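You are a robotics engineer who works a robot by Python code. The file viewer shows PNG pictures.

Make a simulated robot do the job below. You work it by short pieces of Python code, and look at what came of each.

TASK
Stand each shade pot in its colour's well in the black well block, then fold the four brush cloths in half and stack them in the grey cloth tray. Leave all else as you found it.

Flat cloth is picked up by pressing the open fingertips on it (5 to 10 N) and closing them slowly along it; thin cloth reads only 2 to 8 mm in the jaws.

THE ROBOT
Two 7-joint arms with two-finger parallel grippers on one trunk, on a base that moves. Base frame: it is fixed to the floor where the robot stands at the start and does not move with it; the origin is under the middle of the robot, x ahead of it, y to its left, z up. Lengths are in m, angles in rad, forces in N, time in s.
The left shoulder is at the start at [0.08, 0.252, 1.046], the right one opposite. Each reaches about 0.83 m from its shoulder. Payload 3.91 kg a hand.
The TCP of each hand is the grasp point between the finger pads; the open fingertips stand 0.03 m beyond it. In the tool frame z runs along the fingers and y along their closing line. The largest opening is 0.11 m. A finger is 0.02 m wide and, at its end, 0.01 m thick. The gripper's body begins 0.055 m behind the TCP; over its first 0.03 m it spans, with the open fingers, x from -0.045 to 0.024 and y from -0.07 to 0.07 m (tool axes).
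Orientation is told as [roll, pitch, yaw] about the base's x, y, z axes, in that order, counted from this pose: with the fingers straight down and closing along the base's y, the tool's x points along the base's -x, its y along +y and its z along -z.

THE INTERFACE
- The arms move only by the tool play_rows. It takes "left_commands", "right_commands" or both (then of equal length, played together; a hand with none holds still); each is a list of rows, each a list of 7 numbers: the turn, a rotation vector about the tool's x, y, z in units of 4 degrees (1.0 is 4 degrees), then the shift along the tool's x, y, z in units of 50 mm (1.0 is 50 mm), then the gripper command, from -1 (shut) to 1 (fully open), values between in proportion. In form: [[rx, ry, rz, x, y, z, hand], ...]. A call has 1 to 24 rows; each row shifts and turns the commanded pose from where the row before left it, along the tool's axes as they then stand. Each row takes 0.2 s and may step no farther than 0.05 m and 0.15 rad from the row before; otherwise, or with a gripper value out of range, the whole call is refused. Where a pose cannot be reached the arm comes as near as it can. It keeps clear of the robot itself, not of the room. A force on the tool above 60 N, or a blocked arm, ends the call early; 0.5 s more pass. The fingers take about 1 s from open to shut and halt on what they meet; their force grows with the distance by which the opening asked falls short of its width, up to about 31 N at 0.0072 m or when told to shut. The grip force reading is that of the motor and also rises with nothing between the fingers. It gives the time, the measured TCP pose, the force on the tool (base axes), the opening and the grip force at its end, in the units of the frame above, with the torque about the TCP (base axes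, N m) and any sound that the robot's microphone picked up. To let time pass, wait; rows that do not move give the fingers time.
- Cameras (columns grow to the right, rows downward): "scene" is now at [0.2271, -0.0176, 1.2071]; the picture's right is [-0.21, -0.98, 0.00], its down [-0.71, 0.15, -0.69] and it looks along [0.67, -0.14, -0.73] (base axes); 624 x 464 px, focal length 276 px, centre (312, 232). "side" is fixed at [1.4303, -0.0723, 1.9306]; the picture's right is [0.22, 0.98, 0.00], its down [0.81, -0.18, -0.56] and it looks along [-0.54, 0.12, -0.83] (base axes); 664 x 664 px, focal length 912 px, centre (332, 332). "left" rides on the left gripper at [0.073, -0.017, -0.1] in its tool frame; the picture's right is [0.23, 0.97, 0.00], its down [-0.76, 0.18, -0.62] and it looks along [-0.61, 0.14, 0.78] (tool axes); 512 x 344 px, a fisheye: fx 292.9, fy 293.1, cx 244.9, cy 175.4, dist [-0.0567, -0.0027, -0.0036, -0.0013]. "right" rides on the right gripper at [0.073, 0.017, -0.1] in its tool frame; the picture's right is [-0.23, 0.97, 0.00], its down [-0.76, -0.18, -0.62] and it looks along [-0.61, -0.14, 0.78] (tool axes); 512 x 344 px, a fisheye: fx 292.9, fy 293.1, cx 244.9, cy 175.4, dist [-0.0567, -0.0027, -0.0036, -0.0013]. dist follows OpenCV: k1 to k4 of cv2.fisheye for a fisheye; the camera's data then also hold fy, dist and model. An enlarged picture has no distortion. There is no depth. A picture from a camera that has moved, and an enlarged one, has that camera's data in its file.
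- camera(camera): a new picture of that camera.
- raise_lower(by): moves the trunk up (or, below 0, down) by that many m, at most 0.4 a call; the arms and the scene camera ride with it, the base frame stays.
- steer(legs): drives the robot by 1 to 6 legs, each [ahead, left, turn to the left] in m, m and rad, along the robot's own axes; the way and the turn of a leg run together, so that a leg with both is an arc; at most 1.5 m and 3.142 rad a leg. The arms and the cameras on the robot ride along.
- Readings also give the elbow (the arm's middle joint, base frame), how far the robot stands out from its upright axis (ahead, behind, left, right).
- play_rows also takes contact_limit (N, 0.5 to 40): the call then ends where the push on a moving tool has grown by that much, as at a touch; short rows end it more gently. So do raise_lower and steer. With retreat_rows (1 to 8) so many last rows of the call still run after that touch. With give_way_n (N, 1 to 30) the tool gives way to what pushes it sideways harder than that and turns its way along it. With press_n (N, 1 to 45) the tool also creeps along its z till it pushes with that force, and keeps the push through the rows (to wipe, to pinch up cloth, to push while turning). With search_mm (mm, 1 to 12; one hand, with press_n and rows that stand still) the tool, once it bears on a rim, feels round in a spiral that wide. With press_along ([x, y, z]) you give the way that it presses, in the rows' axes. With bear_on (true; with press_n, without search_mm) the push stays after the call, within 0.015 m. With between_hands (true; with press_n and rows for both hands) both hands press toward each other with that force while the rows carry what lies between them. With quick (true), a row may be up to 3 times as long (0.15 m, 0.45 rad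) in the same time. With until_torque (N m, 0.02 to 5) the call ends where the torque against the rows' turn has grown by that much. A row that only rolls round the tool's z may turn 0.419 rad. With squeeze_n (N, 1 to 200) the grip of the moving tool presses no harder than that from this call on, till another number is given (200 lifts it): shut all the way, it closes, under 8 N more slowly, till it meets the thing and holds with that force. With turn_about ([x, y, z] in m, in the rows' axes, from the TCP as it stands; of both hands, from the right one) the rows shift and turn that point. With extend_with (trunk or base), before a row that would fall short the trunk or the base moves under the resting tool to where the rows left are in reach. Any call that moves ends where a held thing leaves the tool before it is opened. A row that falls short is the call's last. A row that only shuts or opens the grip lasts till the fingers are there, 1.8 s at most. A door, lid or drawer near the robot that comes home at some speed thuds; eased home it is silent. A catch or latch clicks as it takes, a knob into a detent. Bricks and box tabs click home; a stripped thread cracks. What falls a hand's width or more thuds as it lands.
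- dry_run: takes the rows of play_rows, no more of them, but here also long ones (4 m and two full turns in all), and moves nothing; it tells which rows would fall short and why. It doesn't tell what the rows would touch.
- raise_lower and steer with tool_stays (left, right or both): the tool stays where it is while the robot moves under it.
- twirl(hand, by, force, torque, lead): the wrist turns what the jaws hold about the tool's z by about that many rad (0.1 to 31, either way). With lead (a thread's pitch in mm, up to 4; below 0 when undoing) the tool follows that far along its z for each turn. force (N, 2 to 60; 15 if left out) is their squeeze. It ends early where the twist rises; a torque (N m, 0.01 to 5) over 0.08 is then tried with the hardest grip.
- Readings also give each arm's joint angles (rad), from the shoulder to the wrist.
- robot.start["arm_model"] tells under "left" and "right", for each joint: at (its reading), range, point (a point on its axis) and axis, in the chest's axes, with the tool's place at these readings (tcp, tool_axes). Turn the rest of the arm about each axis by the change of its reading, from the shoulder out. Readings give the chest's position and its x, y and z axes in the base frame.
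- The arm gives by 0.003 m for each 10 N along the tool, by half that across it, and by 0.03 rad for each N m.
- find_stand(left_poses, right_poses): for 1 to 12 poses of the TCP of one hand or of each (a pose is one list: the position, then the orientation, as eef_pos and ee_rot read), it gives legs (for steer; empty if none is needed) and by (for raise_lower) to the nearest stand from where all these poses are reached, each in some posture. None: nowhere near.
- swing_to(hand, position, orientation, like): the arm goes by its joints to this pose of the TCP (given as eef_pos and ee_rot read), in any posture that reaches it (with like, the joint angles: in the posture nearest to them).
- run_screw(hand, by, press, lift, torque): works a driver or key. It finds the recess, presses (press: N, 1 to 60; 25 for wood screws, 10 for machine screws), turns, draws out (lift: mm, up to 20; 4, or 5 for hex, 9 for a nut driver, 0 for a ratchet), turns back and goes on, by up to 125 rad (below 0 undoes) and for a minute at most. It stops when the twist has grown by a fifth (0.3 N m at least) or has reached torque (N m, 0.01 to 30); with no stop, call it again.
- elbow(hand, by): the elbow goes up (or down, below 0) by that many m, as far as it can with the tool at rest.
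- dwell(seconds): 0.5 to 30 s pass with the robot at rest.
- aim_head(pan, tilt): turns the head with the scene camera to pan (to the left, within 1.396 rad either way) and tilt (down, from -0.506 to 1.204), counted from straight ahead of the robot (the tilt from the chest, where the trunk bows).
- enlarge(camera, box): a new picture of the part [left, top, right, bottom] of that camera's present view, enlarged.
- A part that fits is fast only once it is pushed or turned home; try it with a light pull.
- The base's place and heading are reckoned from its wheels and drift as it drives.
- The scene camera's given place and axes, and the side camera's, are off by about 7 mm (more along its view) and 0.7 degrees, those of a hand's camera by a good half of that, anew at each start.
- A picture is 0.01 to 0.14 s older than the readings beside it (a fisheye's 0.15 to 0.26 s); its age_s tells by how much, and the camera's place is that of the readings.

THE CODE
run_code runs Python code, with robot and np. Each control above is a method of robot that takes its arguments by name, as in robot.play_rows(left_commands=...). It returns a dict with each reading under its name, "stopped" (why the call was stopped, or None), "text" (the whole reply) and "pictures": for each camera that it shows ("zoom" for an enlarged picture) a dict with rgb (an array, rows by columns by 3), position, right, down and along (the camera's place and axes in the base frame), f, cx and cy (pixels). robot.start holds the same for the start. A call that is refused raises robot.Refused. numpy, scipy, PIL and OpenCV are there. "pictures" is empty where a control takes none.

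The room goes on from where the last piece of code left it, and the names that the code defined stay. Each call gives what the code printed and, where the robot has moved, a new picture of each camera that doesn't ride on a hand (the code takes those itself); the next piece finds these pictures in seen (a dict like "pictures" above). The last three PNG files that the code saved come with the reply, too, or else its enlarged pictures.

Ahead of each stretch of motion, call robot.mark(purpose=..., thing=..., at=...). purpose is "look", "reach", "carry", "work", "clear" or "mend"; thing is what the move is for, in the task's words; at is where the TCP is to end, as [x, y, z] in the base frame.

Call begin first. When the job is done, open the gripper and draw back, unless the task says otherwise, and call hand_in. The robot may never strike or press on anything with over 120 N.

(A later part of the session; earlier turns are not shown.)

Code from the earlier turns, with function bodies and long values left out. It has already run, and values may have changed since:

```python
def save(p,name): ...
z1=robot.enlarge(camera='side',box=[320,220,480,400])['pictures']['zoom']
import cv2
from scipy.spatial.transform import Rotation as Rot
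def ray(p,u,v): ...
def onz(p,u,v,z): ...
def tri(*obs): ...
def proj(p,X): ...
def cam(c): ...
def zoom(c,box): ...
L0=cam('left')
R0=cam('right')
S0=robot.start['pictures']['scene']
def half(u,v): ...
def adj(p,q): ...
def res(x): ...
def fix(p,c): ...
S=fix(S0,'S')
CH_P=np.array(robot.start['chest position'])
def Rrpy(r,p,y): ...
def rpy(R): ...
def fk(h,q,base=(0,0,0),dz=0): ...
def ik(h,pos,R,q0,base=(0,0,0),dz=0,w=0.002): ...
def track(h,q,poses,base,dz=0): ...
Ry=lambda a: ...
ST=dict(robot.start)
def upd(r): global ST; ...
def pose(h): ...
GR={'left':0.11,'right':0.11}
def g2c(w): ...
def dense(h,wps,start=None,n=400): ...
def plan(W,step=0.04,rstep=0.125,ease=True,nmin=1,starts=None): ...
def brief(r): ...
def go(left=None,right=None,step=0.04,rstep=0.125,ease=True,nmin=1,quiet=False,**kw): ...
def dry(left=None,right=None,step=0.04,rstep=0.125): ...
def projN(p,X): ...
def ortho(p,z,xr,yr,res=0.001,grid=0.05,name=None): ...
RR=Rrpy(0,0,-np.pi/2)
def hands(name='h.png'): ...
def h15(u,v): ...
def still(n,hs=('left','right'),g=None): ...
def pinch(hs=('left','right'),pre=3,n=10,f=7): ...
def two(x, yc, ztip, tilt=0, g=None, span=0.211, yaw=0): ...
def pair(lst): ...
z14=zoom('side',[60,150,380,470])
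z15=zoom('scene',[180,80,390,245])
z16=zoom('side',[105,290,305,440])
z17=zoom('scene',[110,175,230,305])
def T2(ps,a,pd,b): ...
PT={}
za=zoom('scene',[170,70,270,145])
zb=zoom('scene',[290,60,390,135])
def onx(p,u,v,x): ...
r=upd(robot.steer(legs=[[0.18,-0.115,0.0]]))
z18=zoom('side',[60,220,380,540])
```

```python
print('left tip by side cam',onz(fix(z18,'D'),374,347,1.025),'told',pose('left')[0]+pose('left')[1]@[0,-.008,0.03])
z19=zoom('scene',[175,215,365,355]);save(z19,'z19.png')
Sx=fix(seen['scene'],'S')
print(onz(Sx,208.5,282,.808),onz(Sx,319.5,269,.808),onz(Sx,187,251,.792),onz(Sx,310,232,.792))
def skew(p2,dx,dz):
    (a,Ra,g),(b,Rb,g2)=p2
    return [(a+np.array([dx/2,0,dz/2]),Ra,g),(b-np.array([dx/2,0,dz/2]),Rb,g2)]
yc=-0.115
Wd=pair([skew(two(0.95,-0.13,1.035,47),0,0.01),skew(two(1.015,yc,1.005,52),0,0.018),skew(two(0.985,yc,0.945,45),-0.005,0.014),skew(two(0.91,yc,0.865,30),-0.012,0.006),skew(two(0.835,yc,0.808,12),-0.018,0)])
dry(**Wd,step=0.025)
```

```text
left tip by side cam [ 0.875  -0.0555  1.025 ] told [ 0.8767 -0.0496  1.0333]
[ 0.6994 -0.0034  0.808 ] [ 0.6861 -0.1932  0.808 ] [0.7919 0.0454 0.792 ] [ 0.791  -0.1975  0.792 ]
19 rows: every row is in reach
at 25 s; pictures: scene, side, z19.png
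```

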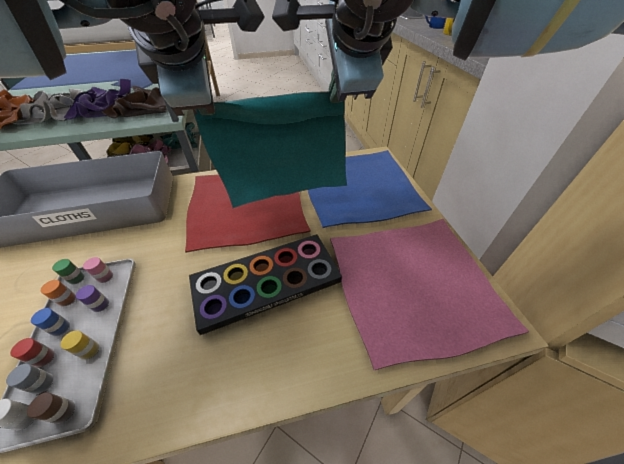

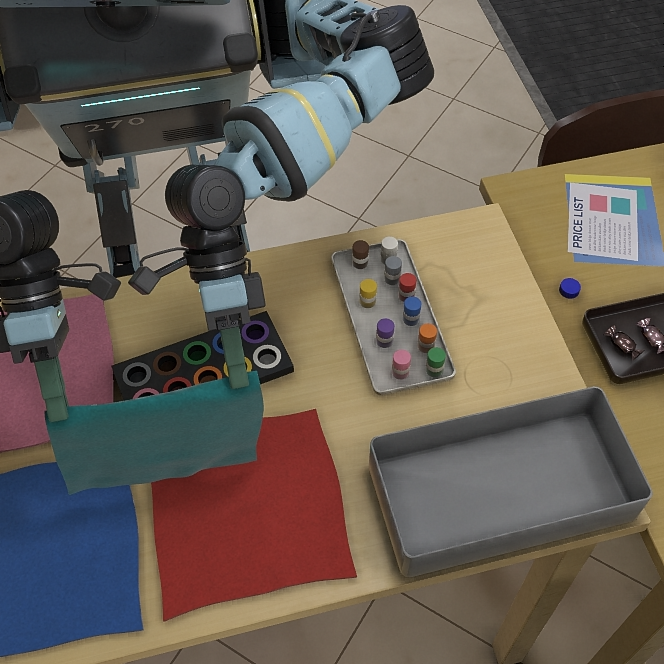

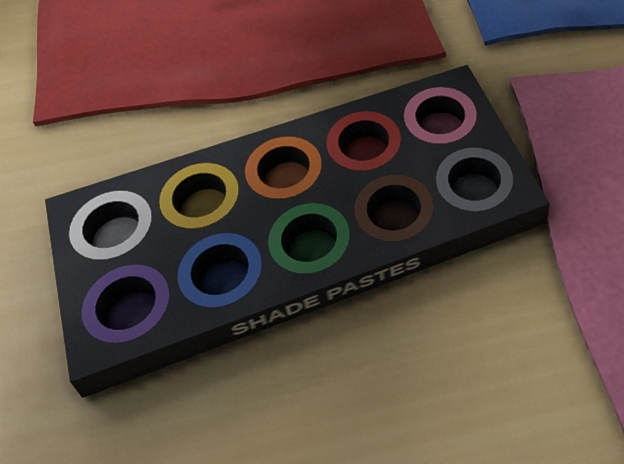

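```python
yc=-0.113
Wd=pair([skew(two(0.955,-0.13,1.035,47),0,0.01),skew(two(1.025,yc,1.003,54),0,0.018),skew(two(0.995,yc,0.945,45),-0.005,0.014),skew(two(0.92,yc,0.868,24),-0.012,0.0),skew(two(0.842,yc,0.824,0),-0.02,-0.013)])
t=robot.dry_run(**plan(Wd,0.025))['text'];print(t)
if 'every row' in t:
    robot.mark(purpose='carry',thing='teal brush cloth',at=[0.832,-0.008,0.854])
    r=go(**Wd,step=0.025)
    L5,R5=hands()
    z20=zoom('side',[40,340,380,664]);save(z20,'z20.png')
```

```text
every row is in reach
t=29.5 stop=None base=[0.1793, -0.1194, 0.0]
 l [0.8314, -0.0074, 0.8549] [0.002, 0.004, 1.571] F[0.0, -0.4, 0.3] w=0.0053 g=4.4
 r [0.8522, -0.2181, 0.8606] [-0.002, 0.0, -1.567] F[0.0, 0.3, 0.0] w=0.0053 g=4.8
 | left joints allow a turn about the tool's z of: [2.094, -3.84] | right joints allow a turn about the tool's z of: [3.84, -2.094]
at 29 s; pictures: scene, side, h.png, z20.png
```

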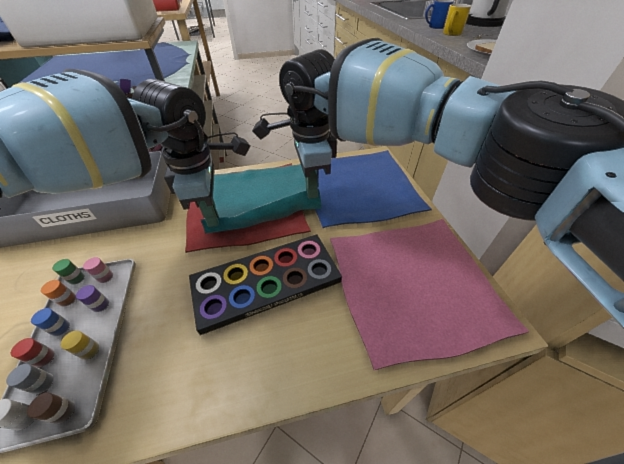

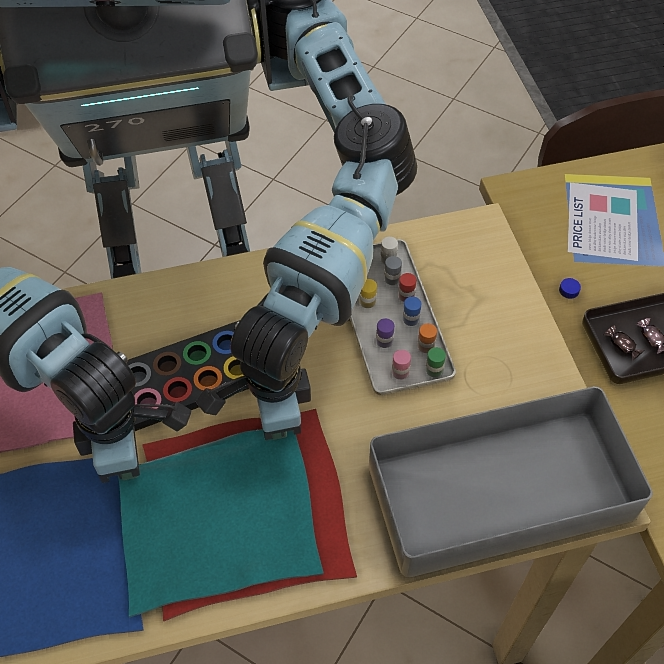

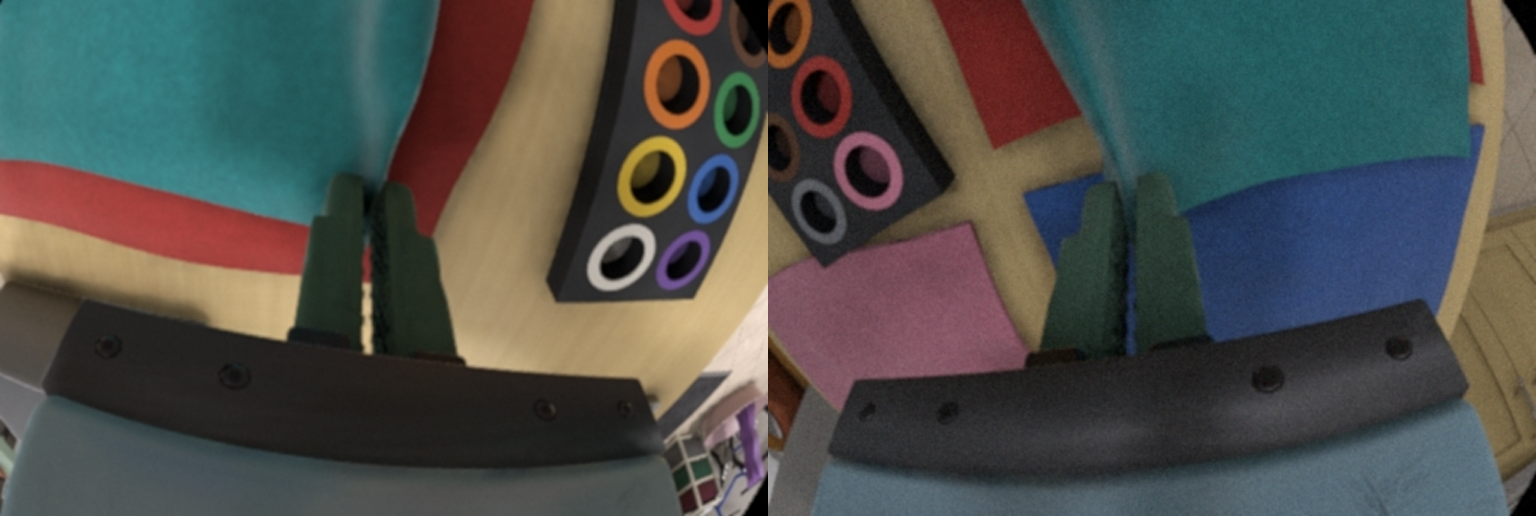

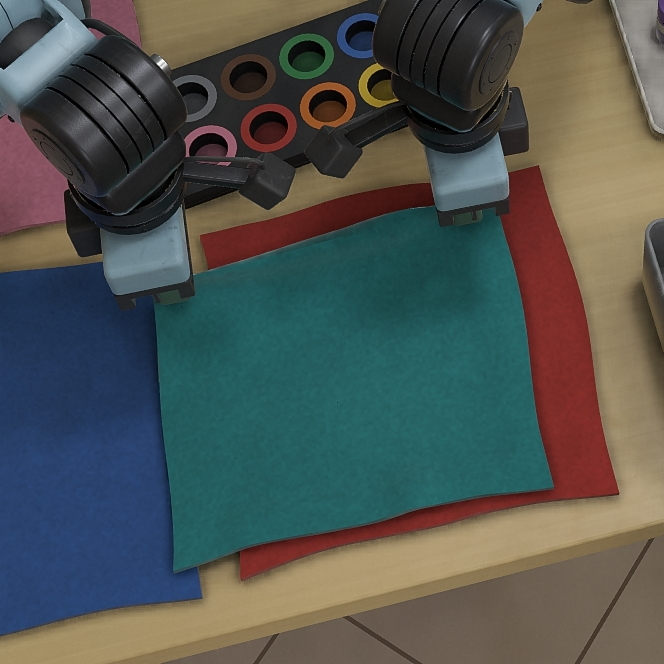

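```python
z21=zoom('scene',[180,150,340,270]);save(z21,'z21.png')
ortho(fix(z20,'D'),0.795,(0.72,1.1),(-0.35,0.1),res=0.0006,name='o.png');
```

```text
at 29 s; pictures: z21.png, o.png
```

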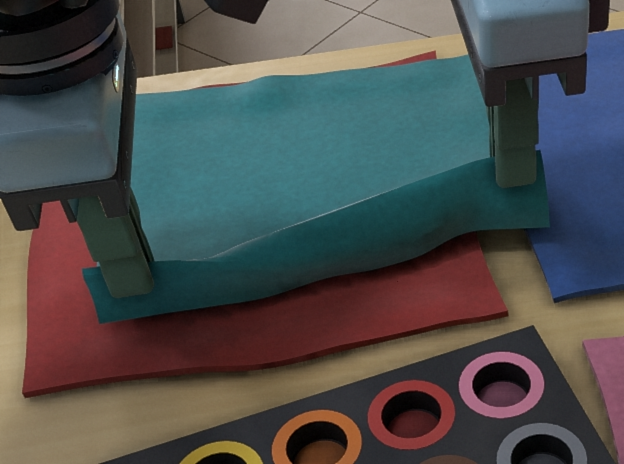

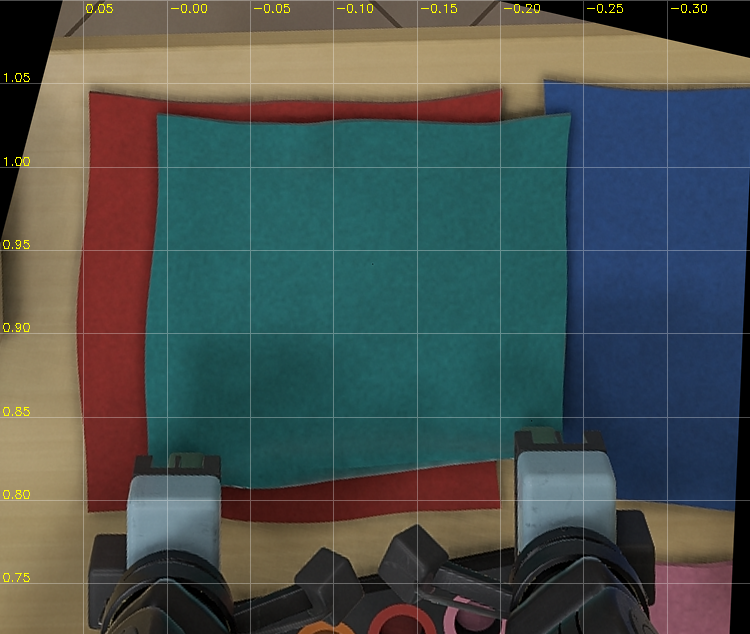

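```python
def release_go(wopen,left=None,right=None,step=0.04,rstep=0.125,dryrun=False,quiet=False,**kw):
    W={h:w for h,w in(('left',left),('right',right)) if w is not None}
    old=dict(GR)
    for h in W: GR[h]=wopen
    rows=plan(W,step,rstep)
    for k in rows: rows[k]=[[0,0,0,0,0,0,g2c(wopen)]]+rows[k]
    if dryrun:
        GR.update(old);t=robot.dry_run(**rows)['text'];print(len(rows[k]),t[:700]);return 'every row' in t
    r=upd(robot.play_rows(**rows,**kw))
    for h,w in W.items():
        for x in w:
            if len(x)>2 and x[2] is not None: GR[h]=x[2]
    if not quiet: brief(r)
    return r
RP=Rrpy(0,0,0.1)
Wl=[([0.828,-0.003,0.885],Rrpy(0,0,1.5)),([0.795,0.08,0.925],Rrpy(0,0,0.8)),([0.759,0.1815,0.885],RP,0.038)]
Wr=[([0.848,-0.222,0.89],RR),([0.76,-0.33,0.935],RR),([0.64,-0.465,0.92],RR,0.05)]
if release_go(0.04,Wl,Wr,dryrun=True):
    robot.mark(purpose='reach',thing='pink shade pot',at=[0.759,0.1815,0.885])
    r=release_go(0.04,Wl,Wr)
    L6=cam('left');save(cv2.resize(L6['rgb'],None,fx=2,fy=2,interpolation=cv2.INTER_CUBIC),'l.png')
    zl=zoom('left',[170,40,340,200]);save(zl,'zl.png');print({a:b for a,b in zl.items() if a!='rgb'},zl['rgb'].shape)
```

```text
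15 every row is in reach
t=32.1 stop=stopped in row 9 (right hand): the arm was blocked (forearm on something outside); the commanded pose is now the measured one base=[0.1793, -0.1194, 0.0]
 l [0.7997, 0.0679, 0.9245] [0.0, -0.003, 0.881] F[-0.1, 0.3, 0.2] w=0.0403 g=0.0
 r [0.7723, -0.3125, 0.9327] [0.007, 0.0, -1.574] F[0.0, 0.1, 0.0] w=0.0405 g=0.0
 | left joints allow a turn about the tool's z of: [1.396, -4.712] | right joints allow a turn about the tool's z of: [3.665, -2.269] | the right forearm leant on something, up to 30 N | stops so far: 1 | stopped in row 9 (right hand): the arm was blocked (forearm on something outside); the commanded pose is now the measured one
{'position': array([ 0.7686, -0.0011,  1.0226]), 'right': array([-0.8961,  0.4439, -0.0025]), 'down': array([0.3446, 0.6994, 0.6262]), 'along': array([ 0.2797,  0.5602, -0.7797]), 'f': 774.3, 'cx': 223.0, 'cy': 427.3, 'age_s': 0.161} (512, 512, 3)
at 32 s; pictures: scene, side, l.png, zl.png
```

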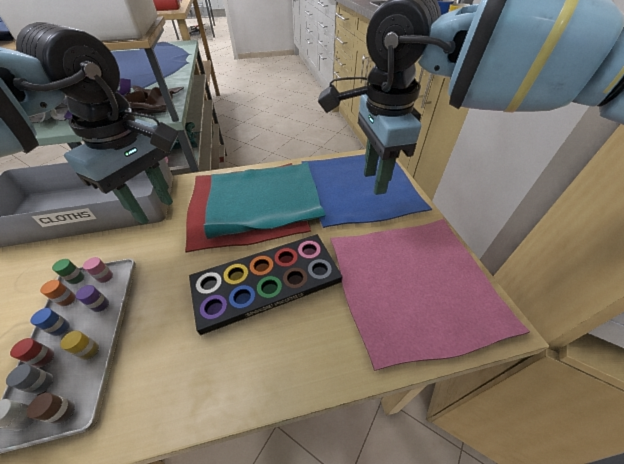

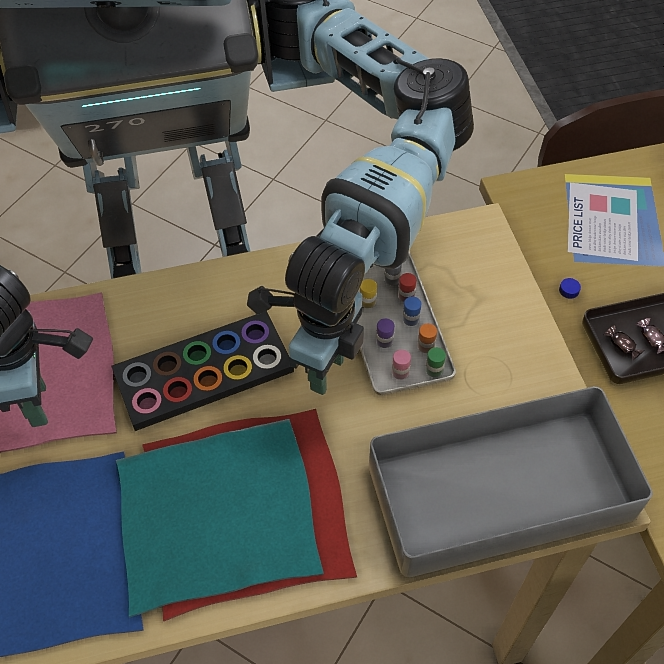

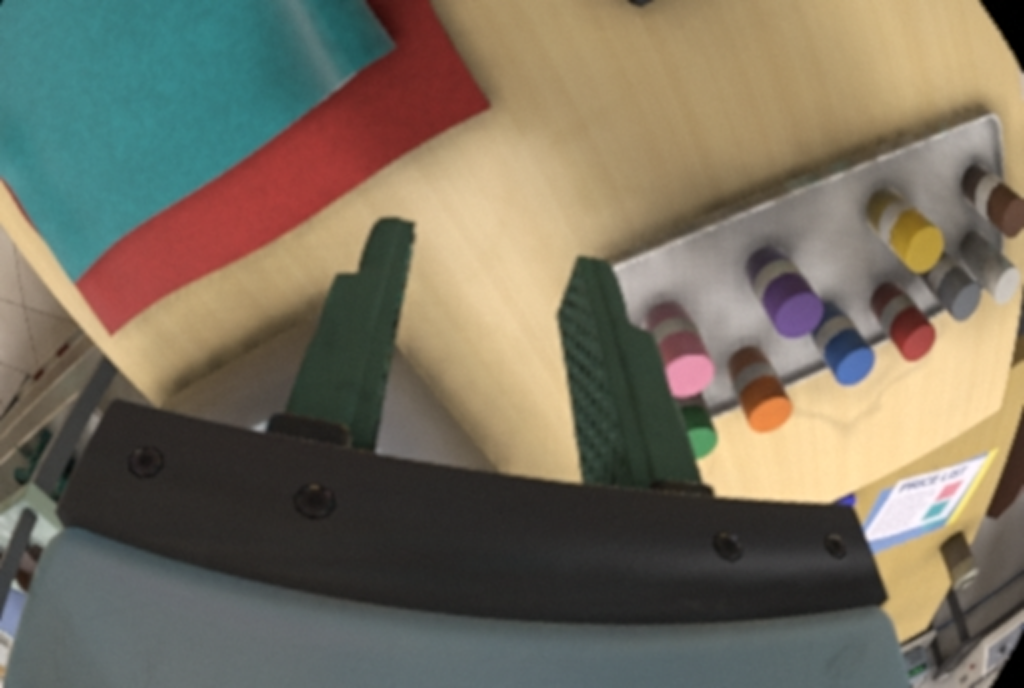

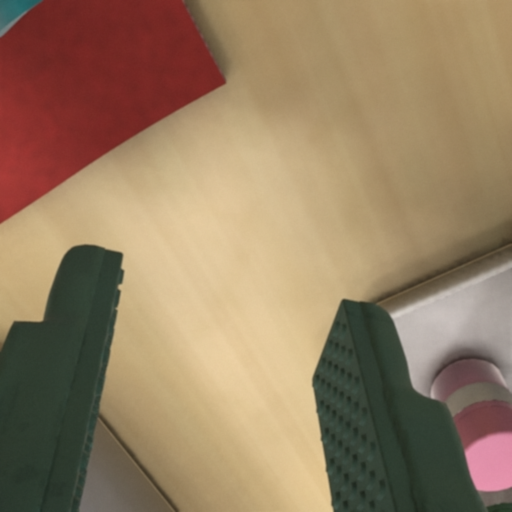

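```python
print(r['text'])
S7=seen['scene']
zc=zoom('scene',[400,0,624,464]);save(zc,'zc.png')
R7=cam('right');save(cv2.resize(R7['rgb'],None,fx=2,fy=2,interpolation=cv2.INTER_CUBIC),'r.png')
save(cv2.resize(S0['rgb'],None,fx=1.6,fy=1.6,interpolation=cv2.INTER_CUBIC),'s0.png')
```

```text
time_s: 32.1
left_eef_pos: [0.7997, 0.0679, 0.9245]
left_ee_rot: [0.0, -0.003, 0.881]
left_wrist_force: [-0.1, 0.3, 0.2]
left_wrist_torque: [-0.03, -0.01, 0.0]
left_gripper_width: 0.0403
left_gripper_force: 0.0
left_joint angles: [2.402, 0.476, -1.784, 1.288, -1.335, 1.543, -1.473]
left_elbow: [0.5611, 0.2639, 1.1161]
right_eef_pos: [0.7723, -0.3125, 0.9327]
right_ee_rot: [0.007, 0.0, -1.574]
right_wrist_force: [0.0, 0.1, 0.0]
right_wrist_torque: [-0.01, 0.01, 0.0]
right_gripper_width: 0.0405
right_gripper_force: 0.0
right_joint angles: [2.363, 0.583, -1.667, 1.443, -1.405, 1.609, -0.712]
right_elbow: [0.547, -0.5249, 1.1041]
left joints allow a turn about the tool's z of: [1.396, -4.712]
right joints allow a turn about the tool's z of: [3.665, -2.269]
the right forearm leant on something, up to 30 N
trunk travel left (down, up): [-0.307, 0.207]
robot x, y, heading: [0.1793, -0.1194, 0.0]
stands out: [0.68, 0.31, 0.45, 0.48]
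chest position: [0.243, -0.1139, 1.0563]
chest axes: [[0.8361, -0.0013, -0.5486], [0.0013, 1.0, -0.0004], [0.5486, -0.0003, 0.8361]]
head pan, tilt: [-0.208, 0.813]
stops so far: 1
stopped in row 9 (right hand): the arm was blocked (forearm on something outside); the commanded pose is now the measured one
at 32 s; pictures: zc.png, r.png, s0.png
```

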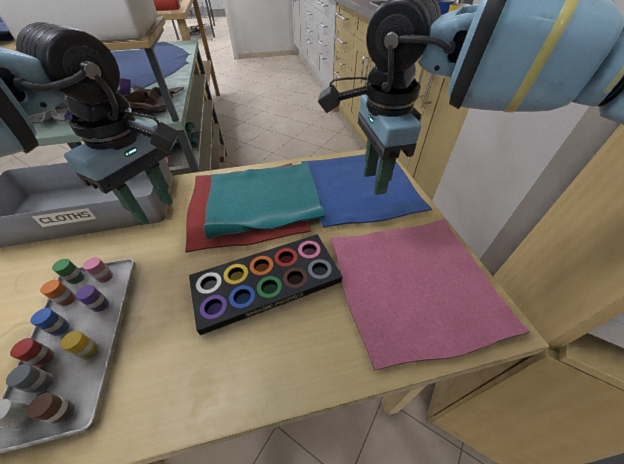

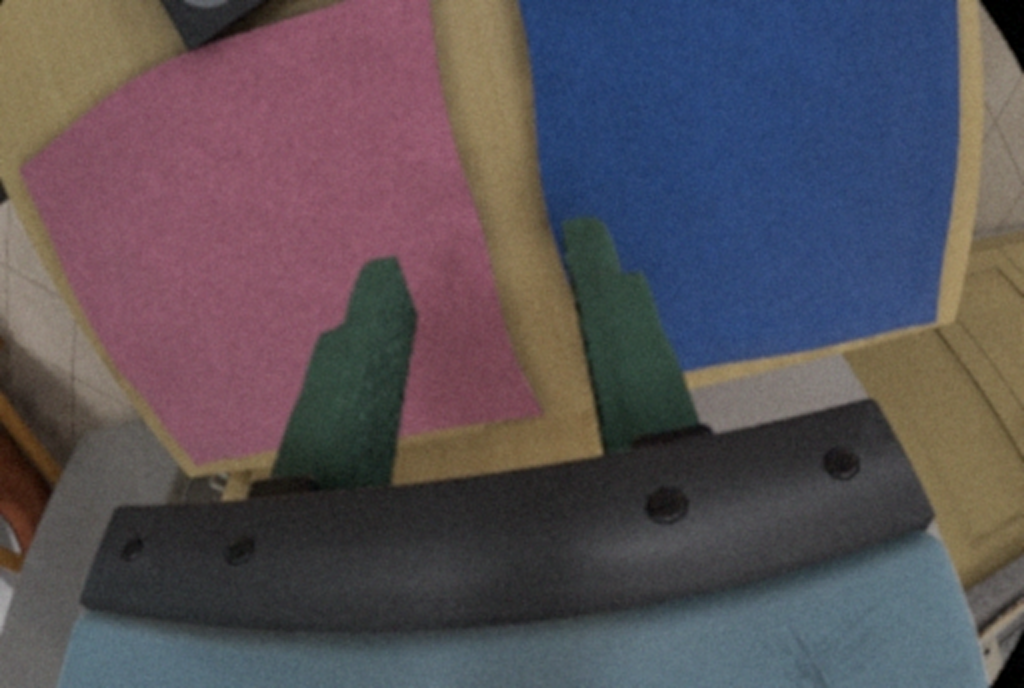

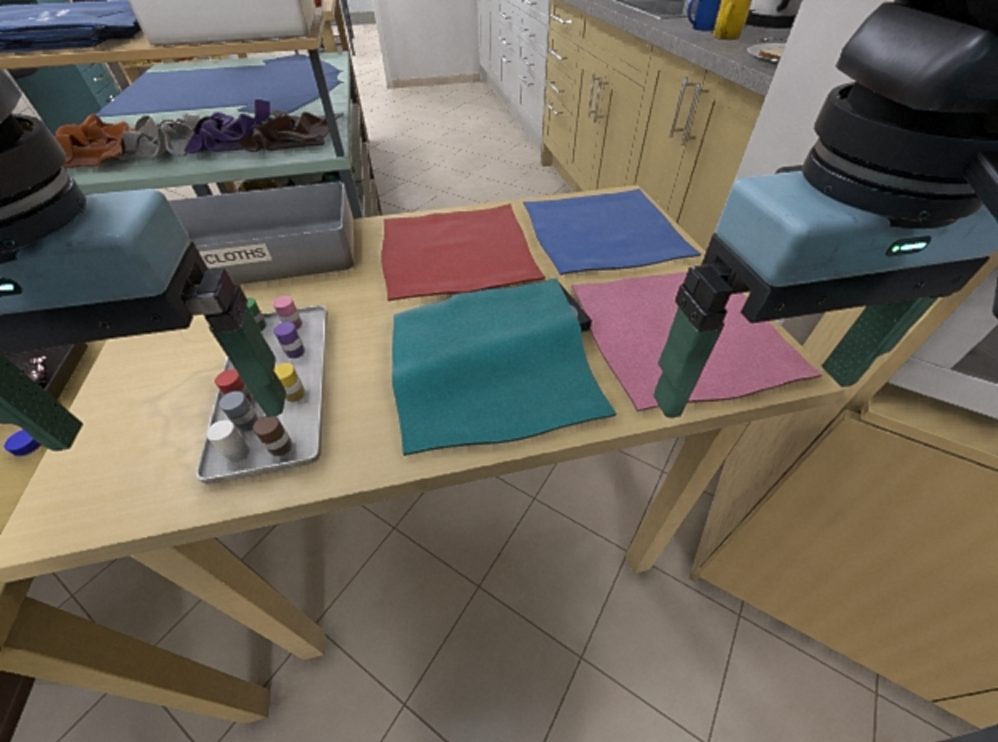

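```python
s0=lambda u,v:((u+.5)/1.6-.5,(v+.5)/1.6-.5)
print('floor corner',onz(S,*s0(693,575),0),onz(S,*s0(965,735),0))
print('niche corner',tri((S,*s0(860,415)),(fix(S7,'S'),556,349),(R0,*half(152,315))))
print('R0 floor', onz(R0,*half(328,115),0),onz(R0,*half(60,8),0),onz(R0,*half(275,285),0))
# vertical edges: bearings from two stands
def bearing(p,u,v):
    o,d=ray(p,u,v);return o[:2],d[:2]/np.linalg.norm(d[:2])
for a in [(494,275),(624,122),(520,300),(624,170),(545,335),(624,240),(435,195),(460,130)]: print('S7',a,bearing(fix(S7,'S'),*a))
for a in [(693,575),(735,440),(805,345),(830,310),(860,400),(997,250),(745,160),(800,10)]: print('S0',a,bearing(S,*s0(*a)))
zc=zoom('scene',[430,100,624,464]);save(zc,'zc.png')
q=np.array(ST['right_joint angles']);print(fk('right',q,(0.1793,-0.114,0))[2])
```

```text
floor corner [ 0.5169 -0.5783  0.    ] [ 0.1038 -0.9783  0.    ]
niche corner (array([ 0.4999, -0.5757,  0.7094]), [0.0028, 0.0022, 0.0044])
R0 floor [ 0.5075 -0.5623  0.    ] [-0.0366 -1.1113  0.    ] [ 0.8514 -0.8323  0.    ]
S7 (494, 275) (array([ 0.4141, -0.1243]), array([ 0.4829, -0.8757]))
S7 (624, 122) (array([ 0.4141, -0.1243]), array([ 0.4828, -0.8757]))
S7 (520, 300) (array([ 0.4141, -0.1243]), array([ 0.3706, -0.9288]))
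S7 (624, 170) (array([ 0.4141, -0.1243]), array([ 0.4217, -0.9067]))
S7 (545, 335) (array([ 0.4141, -0.1243]), array([ 0.2402, -0.9707]))
S7 (624, 240) (array([ 0.4141, -0.1243]), array([ 0.3158, -0.9488]))
S7 (435, 195) (array([ 0.4141, -0.1243]), array([ 0.7487, -0.6629]))
S7 (460, 130) (array([ 0.4141, -0.1243]), array([ 0.7525, -0.6586]))
S0 (693, 575) (array([ 0.234 , -0.0101]), array([ 0.4457, -0.8952]))
S0 (735, 440) (array([ 0.234 , -0.0101]), array([ 0.5753, -0.8179]))
S0 (805, 345) (array([ 0.234 , -0.0101]), array([ 0.5683, -0.8228]))
S0 (830, 310) (array([ 0.234 , -0.0101]), array([ 0.5675, -0.8234]))
S0 (860, 400) (array([ 0.234 , -0.0101]), array([ 0.4398, -0.8981]))
S0 (997, 250) (array([ 0.234 , -0.0101]), array([ 0.4432, -0.8964]))
S0 (745, 160) (array([ 0.234 , -0.0101]), array([ 0.7656, -0.6433]))
S0 (800, 10) (array([ 0.234 , -0.0101]), array([ 0.7688, -0.6395]))
[array([ 0.2586, -0.296 ,  1.0456]), array([ 0.2586, -0.366 ,  1.0456]), array([ 0.3401, -0.421 ,  1.0632]), array([ 0.5469, -0.5243,  1.1048]), array([ 0.6335, -0.4697,  1.1143]), array([ 0.7704, -0.3123,  1.1235]), array([ 0.7709, -0.3123,  1.0684])]
at 32 s; pictures: zc.png
```

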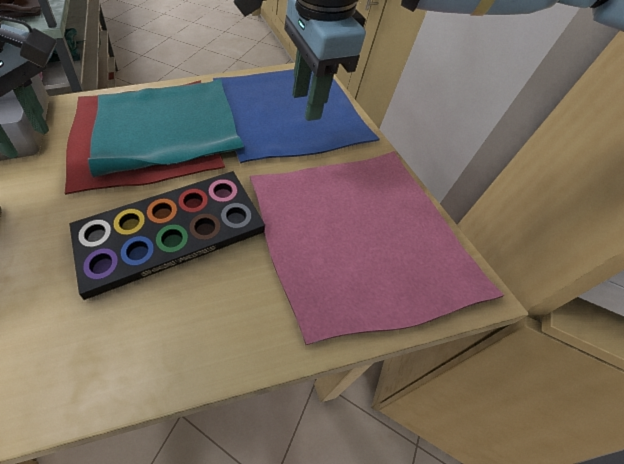

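```python
APX=np.array([0.505,-0.572]);WA=np.array([0.817,-0.855]);WB=np.array([0.10,-0.98])
def segd(p,a,b):
    t=np.clip((p-a)@(b-a)/((b-a)@(b-a)),0,1);return np.linalg.norm(p-a-t*(b-a))
def wedge(p):
    p=np.array(p[:2]);d=min(segd(p,APX,WA),segd(p,APX,WB))
    cr=lambda a,b:a[0]*b[1]-a[1]*b[0]
    return -d if cr(WA-APX,p-APX)<0 and cr(WB-APX,p-APX)>0 else d
def armclear(q,base,dz=0):
    tcp,R,pts=fk('right',q,base,dz);ch=[pts[1],pts[3],pts[5],tcp]
    return min(wedge(a+(b-a)*s) for a,b in zip(ch,ch[1:]) for s in np.linspace(0,1,14))
def curbase():
    x,y,th=ST['robot x, y, heading'];c=np.array(ST['chest position']);ax=np.array(ST['chest axes'])
    th=np.arctan2(-ax[1][0],ax[1][1]);o=c[:2]-Rot.from_euler('z',th).as_matrix()[:2,:2]@CH_P[:2]
    return (o[0],o[1],th),c[2]-CH_P[2]
def sim(h,wps,q=None,base=None,dz=None,show=True):
    if base is None: base,dz=curbase()
    q=np.array(ST[h+'_joint angles']) if q is None else q
    p0,R0_,_=fk(h,q,base,dz or 0)
    for w in wps:
        pos,R=np.array(w[0]),w[1];rv=Rot.from_matrix(R@R0_.T).as_rotvec();cl=9;em=0
        for s in np.linspace(0,1,6)[1:]:
            q,e,el=ik(h,p0+s*(pos-p0),Rot.from_rotvec(rv*s).as_matrix()@R0_,q,base,dz or 0);em=max(em,e)
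            if h=='right': cl=min(cl,armclear(q,base,dz or 0))
        if show: print(h,np.round(pos,3),'err %.4f'%em,np.round(q,2),'elbow',np.round(el,3),'clear min %.3f end %.3f'%(cl,armclear(q,base,dz or 0)) if h=='right' else '')
        p0,R0_=pos,R
    return q
print(curbase(),armclear(np.array(ST['right_joint angles']),*curbase()))
Wr=[([0.83,-0.315,0.925],RR),([0.868,-0.37,0.90],RR,0.05)]
sim('right',Wr)
Wl=[([0.772,0.15,0.915],Rrpy(0,0,0.3)),([0.759,0.1815,0.885],RP,0.038)]
dry(left=Wl,right=Wr)
```

```text
((np.float64(0.18040005289693295), np.float64(-0.11381862006876602), np.float64(-0.001299999267667409)), np.float64(-0.00029999999999996696)) 0.06297211744666582
right [ 0.83  -0.315  0.925] err 0.0000 [ 2.32  0.43 -1.68  1.1  -1.42  1.62 -0.91] elbow [ 0.569 -0.479  1.097] clear min 0.071 end 0.109
right [ 0.868 -0.37   0.9  ] err 0.0000 [ 2.27  0.4  -1.69  0.83 -1.44  1.59 -1.15] elbow [ 0.576 -0.468  1.08 ] clear min 0.110 end 0.121
8 rows: every row is in reach
at 32 s; pictures: scene, side
```

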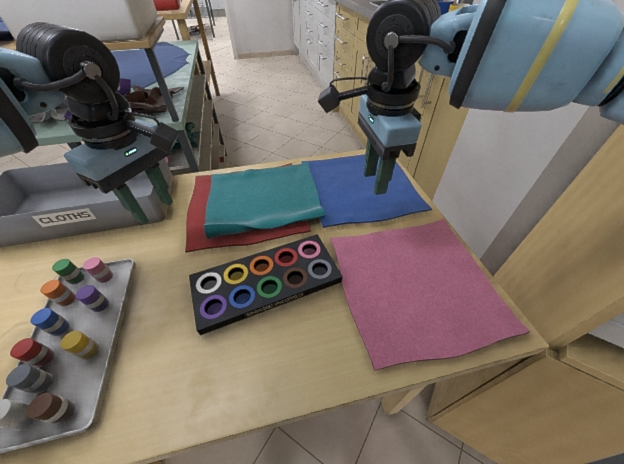

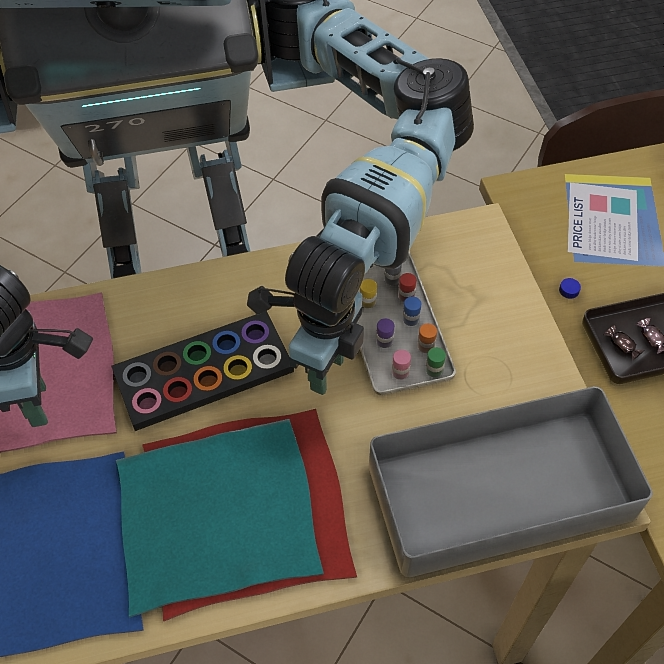

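```python
GR['left']=0.04;GR['right']=0.04
Wr=[([0.83,-0.315,0.925],RR),([0.868,-0.37,0.90],RR,0.05)]
Wl=[([0.772,0.15,0.915],Rrpy(0,0,0.3)),([0.759,0.1815,0.885],RP,0.037)]
robot.mark(purpose='reach',thing='pink shade pot',at=[0.759,0.1815,0.885])
r=go(left=Wl,right=Wr);print(ST['right_elbow'],armclear(np.array(ST['right_joint angles']),*curbase()))
L6=cam('left');save(cv2.resize(L6['rgb'],None,fx=2,fy=2,interpolation=cv2.INTER_CUBIC),'l.png')
zl=zoom('left',[170,60,330,220]);save(zl,'zl.png');print({a:b for a,b in zl.items() if a!='rgb'},zl['rgb'].shape)
```

```text
t=34.5 stop=None base=[0.1793, -0.1194, 0.0]
 l [0.7581, 0.1814, 0.8851] [-0.002, -0.004, 0.105] F[-0.2, -0.1, 0.1] w=0.0373 g=0.0
 r [0.8675, -0.3711, 0.9] [0.007, 0.0, -1.569] F[0.0, 0.0, 0.2] w=0.0506 g=0.1
 | left joints allow a turn about the tool's z of: [0.698, -5.411] | right joints allow a turn about the tool's z of: [4.189, -1.745] | the right forearm leant on something, up to 6 N | stops so far: 1
[0.5738, -0.471, 1.079] 0.11775110224348316
{'position': array([0.6891, 0.1556, 0.9834]), 'right': array([-0.3267,  0.9451, -0.0025]), 'down': array([0.736 , 0.2561, 0.6267]), 'along': array([ 0.5929,  0.2028, -0.7793]), 'f': 849.9, 'cx': 238.4, 'cy': 373.3, 'age_s': 0.173} (512, 512, 3)
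at 34 s; pictures: scene, side, l.png, zl.png
```

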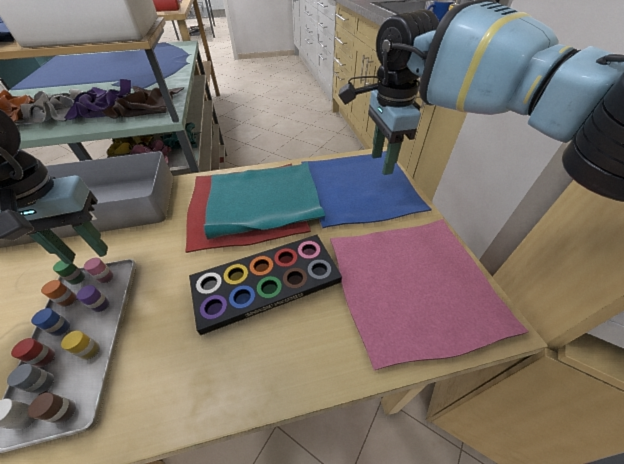

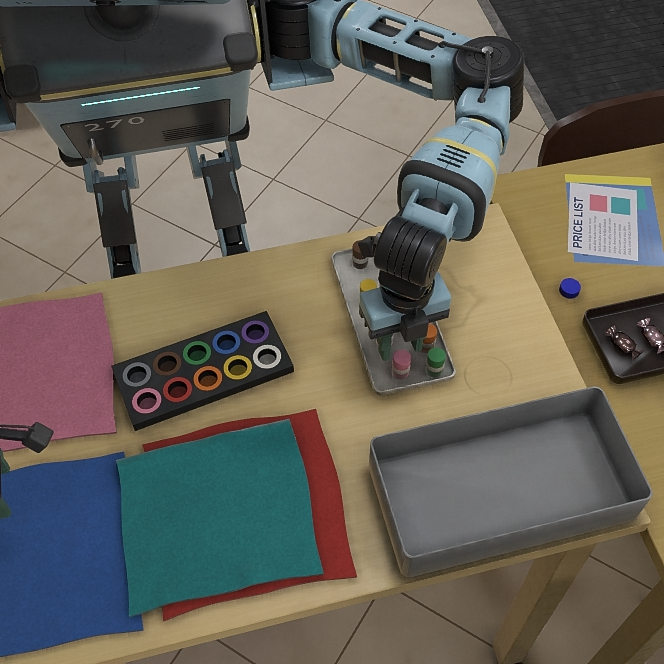

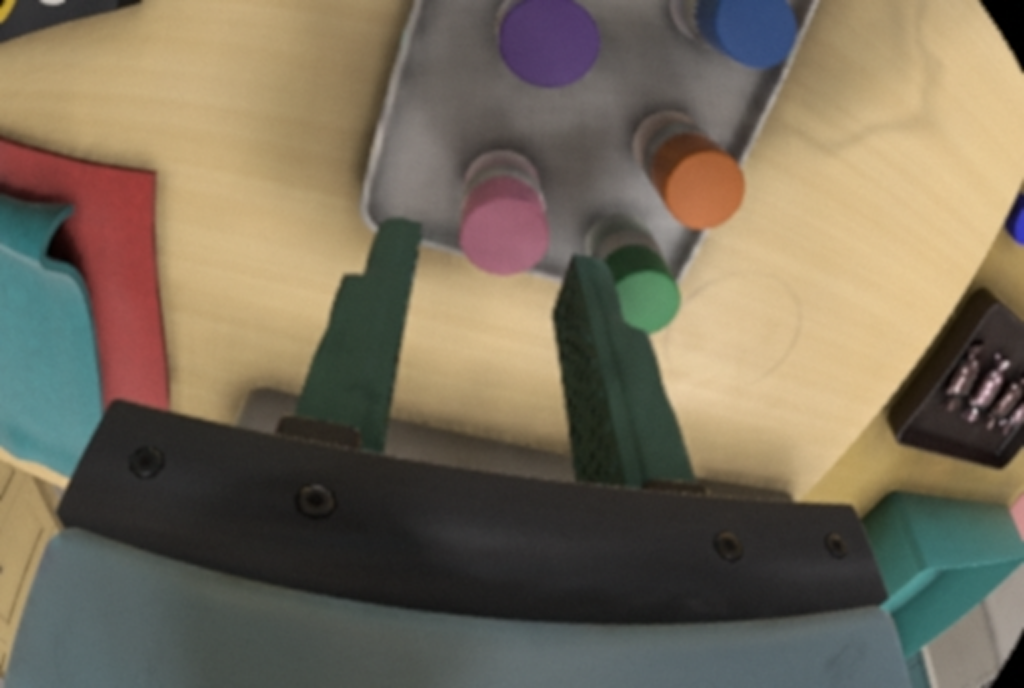

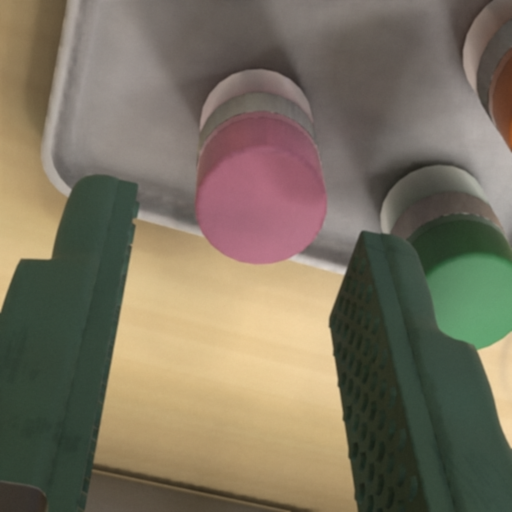

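```python
from scipy.ndimage import map_coordinates, gaussian_filter
from scipy.optimize import minimize
def fitcirc(p,c0,radii,arc=(0,360),span=0.006,zspan=0.0,draw=None,sig=1.2):
    """centre (x,y[,z]) of level circles of given radii, by colour edges; arc in degrees about base z"""
    im=gaussian_filter(np.sqrt(p['rgb'].astype(float)),(sig,sig,0))
    a=np.radians(np.linspace(arc[0],arc[1],72));U=np.stack([np.cos(a),np.sin(a),0*a],1)
    def samp(X):
        u,v=projN(p,X);return np.stack([map_coordinates(im[...,k],[v,u],order=1,mode='nearest') for k in range(3)],-1)
    def score(c,d):
        return sum(np.sqrt(np.linalg.norm(samp(c+U*(r+d))-samp(c+U*(r-d)),axis=1)).mean() for r in radii)
    best=max(((score(np.array(c0)+[dx,dy,0],0.0008),dx,dy) for dx in np.arange(-span,span+1e-6,0.0008) for dy in np.arange(-span,span+1e-6,0.0008)))
    c=np.array(c0,float)+[best[1],best[2],0]
    ray_=c-p['position'];ray_/=ray_[2]
    f=lambda x:c+np.array([x[0],x[1],0])*1e-3+(ray_*x[2]*1e-3 if zspan else 0)
    for d in(0.0006,0.0003):
        s=minimize(lambda x:-score(f(x),d),np.zeros(3) if d>0.0005 else s.x,method='Nelder-Mead',options=dict(initial_simplex=(np.zeros(3) if d>0.0005 else s.x)+np.r_[np.zeros((1,3)),np.diag([.4,.4,2])],xatol=0.02,fatol=1e-5))
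    c=f(s.x)
    if draw is not None:
        for r in radii:
            u,v=projN(p,c+U*r)
            for x,y in zip(u[::2],v[::2]): cv2.circle(draw,(int(round(x)),int(round(y))),1,(0,255,255),-1)
    return c,-s.fun
t,R=pose('left');w=ST['left_gripper_width']
for X,uv in[([.01,w/2,.03],(361,232)),([-.01,w/2,.03],(330,320)),([.01,-w/2,.03],(137,183))]:
    print(proj(zl,t+R@X),uv, R.T@(onz(zl,*uv,(t+R@X)[2])-t))
dr=zl['rgb'].copy()
print(fitcirc(zl,PT['pink'],[0.0127],arc=(-80,110),draw=dr))
c,s=fitcirc(zl,PT['pink'],[0.0127],arc=(-80,110),zspan=1);print(c,s,R.T@(c-t))
save(dr,'zl.png')
for n,uv in[('purple',(549,43)),('orange',(704,188)),('blue',(757,25)),('pink',(504,232))]: print(n,onz(L6,*half(*uv),0.838),PT[n])
```

```text
[372.3802 211.0041] (361, 232) [0.0058 0.018  0.03  ]
[337.0823 307.2797] (330, 320) [-0.013   0.0182  0.03  ]
[152.8881 164.1378] (137, 183) [ 0.0061 -0.0207  0.03  ]
(array([0.762 , 0.185 , 0.8343]), np.float64(1.2350968243114744))
[0.761  0.1846 0.836 ] 1.2439156181425406 [-0.0031  0.0029  0.0491]
purple [0.704  0.1755 0.838 ] [0.7009 0.1731 0.8348]
orange [0.7248 0.2307 0.838 ] [0.7231 0.2313 0.834 ]
blue [0.6747 0.2232 0.838 ] [0.6714 0.2223 0.8349]
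pink [0.7583 0.1832 0.838 ] [0.759  0.1815 0.8343]
at 34 s; pictures: zl.png
```

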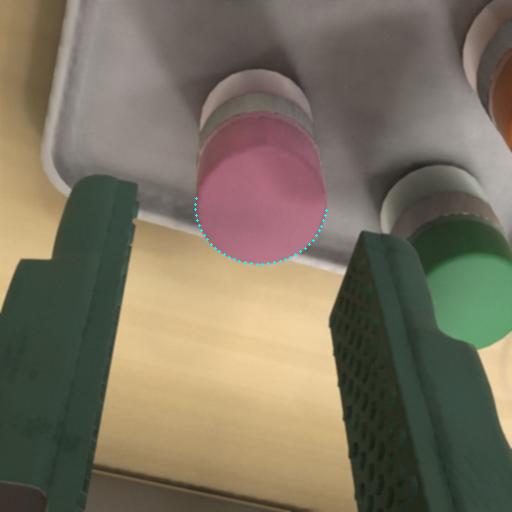

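```python
t0=np.array(robot.start['left_eef_pos']);R0L=Rrpy(*robot.start['left_ee_rot'])
for uv in[(697,286),(672,335),(279,199)]: print(R0L.T@(onz(L0,*half(*uv),t0[2]-0.03)-t0))
WELL={'white':(0.6993,-0.0045),'yellow':(0.7081,-0.0496),'orange':(0.7169,-0.0948),'red':(0.7257,-0.1399),'pink':(0.7345,-0.1850),
      'purple':(0.6520,-0.0135),'blue':(0.6608,-0.0586),'green':(0.6696,-0.1037),'brown':(0.6784,-0.1488),'grey':(0.6872,-0.1940)}
FOFF=np.array([-0.003,-0.0012,0])
ZG=0.846;ZH=0.872;ZC=0.905
def grip_go(h,w,wps,step=0.04,quiet=False,**kw):
    GR[h]=w
    rows=plan({h:wps},step)
    r=upd(robot.play_rows(**rows,**kw))
    if not quiet: brief(r)
    return r
def shut(h,w):
    GR[h]=w;return upd(robot.play_rows(**{h+'_commands':[[0,0,0,0,0,0,g2c(w)]]}))
def take(c):
    g=np.r_[(c-RP@FOFF)[:2],ZG]
    r=go(left=[(np.r_[g[:2],0.868],RP),(g,RP)],step=0.02,nmin=4,quiet=True)
    assert r['stopped'] is None,r['stopped']
    r=shut('left',0.019);brief(r);return r
def carry_to(n,off=(0,0)):
    t,_=pose('left');w=np.array(WELL[n])+off;d=(w-t[:2])/np.linalg.norm(w-t[:2])
    robot.mark(purpose='carry',thing=n+' shade pot',at=[w[0],w[1],ZG])
    return go(left=[(np.r_[t[:2]+0.001*d,ZC-0.012],RP),(np.r_[t[:2]+0.04*d,ZC+0.008],RP),(np.r_[w-0.04*d,ZC+0.008],RP),(np.r_[w-0.002*d,ZC-0.012],RP),(np.r_[w,ZH],RP)])
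cP=c.copy()
r=take(cP);tg,Rg=pose('left');inhand=Rg.T@(cP-tg);print('in hand',inhand)
zg=zoom('left',[170,60,330,220]);save(zg,'zg.png')
if 0.02<r['left_gripper_width']<0.028:
    r=carry_to('pink')
    zl=zoom('left',[170,60,330,220]);save(zl,'zl.png')
    zs=zoom('scene',[270,205,350,265]);save(zs,'zs.png')
```

```text
[0.0057 0.0544 0.03  ]
[-0.0115  0.054   0.03  ]
[ 0.0063 -0.0574  0.03  ]
t=36.4 stop=None base=[0.1793, -0.1194, 0.0]
 l [0.7578, 0.1855, 0.8461] [0.0, 0.001, 0.096] F[-0.2, 0.2, 0.3] w=0.0246 g=24.3
 r [0.8674, -0.371, 0.9002] [0.007, 0.0, -1.569] F[0.0, 0.0, -0.1] w=0.0506 g=0.0
 | left joints allow a turn about the tool's z of: [0.524, -5.411] | stops so far: 1
in hand [-0.0031 -0.0012  0.0101]
t=39.4 stop=None base=[0.1793, -0.1193, 0.0]
 l [0.7353, -0.1852, 0.8713] [0.0, 0.0, 0.105] F[-0.3, 0.2, 0.0] w=0.0246 g=24.3
 r [0.8675, -0.3708, 0.9003] [0.007, 0.0, -1.569] F[-0.4, -0.2, -0.1] w=0.0506 g=0.0
 | left joints allow a turn about the tool's z of: [1.047, -4.712] | stops so far: 1
at 39 s; pictures: scene, side, zg.png, zl.png, zs.png
```

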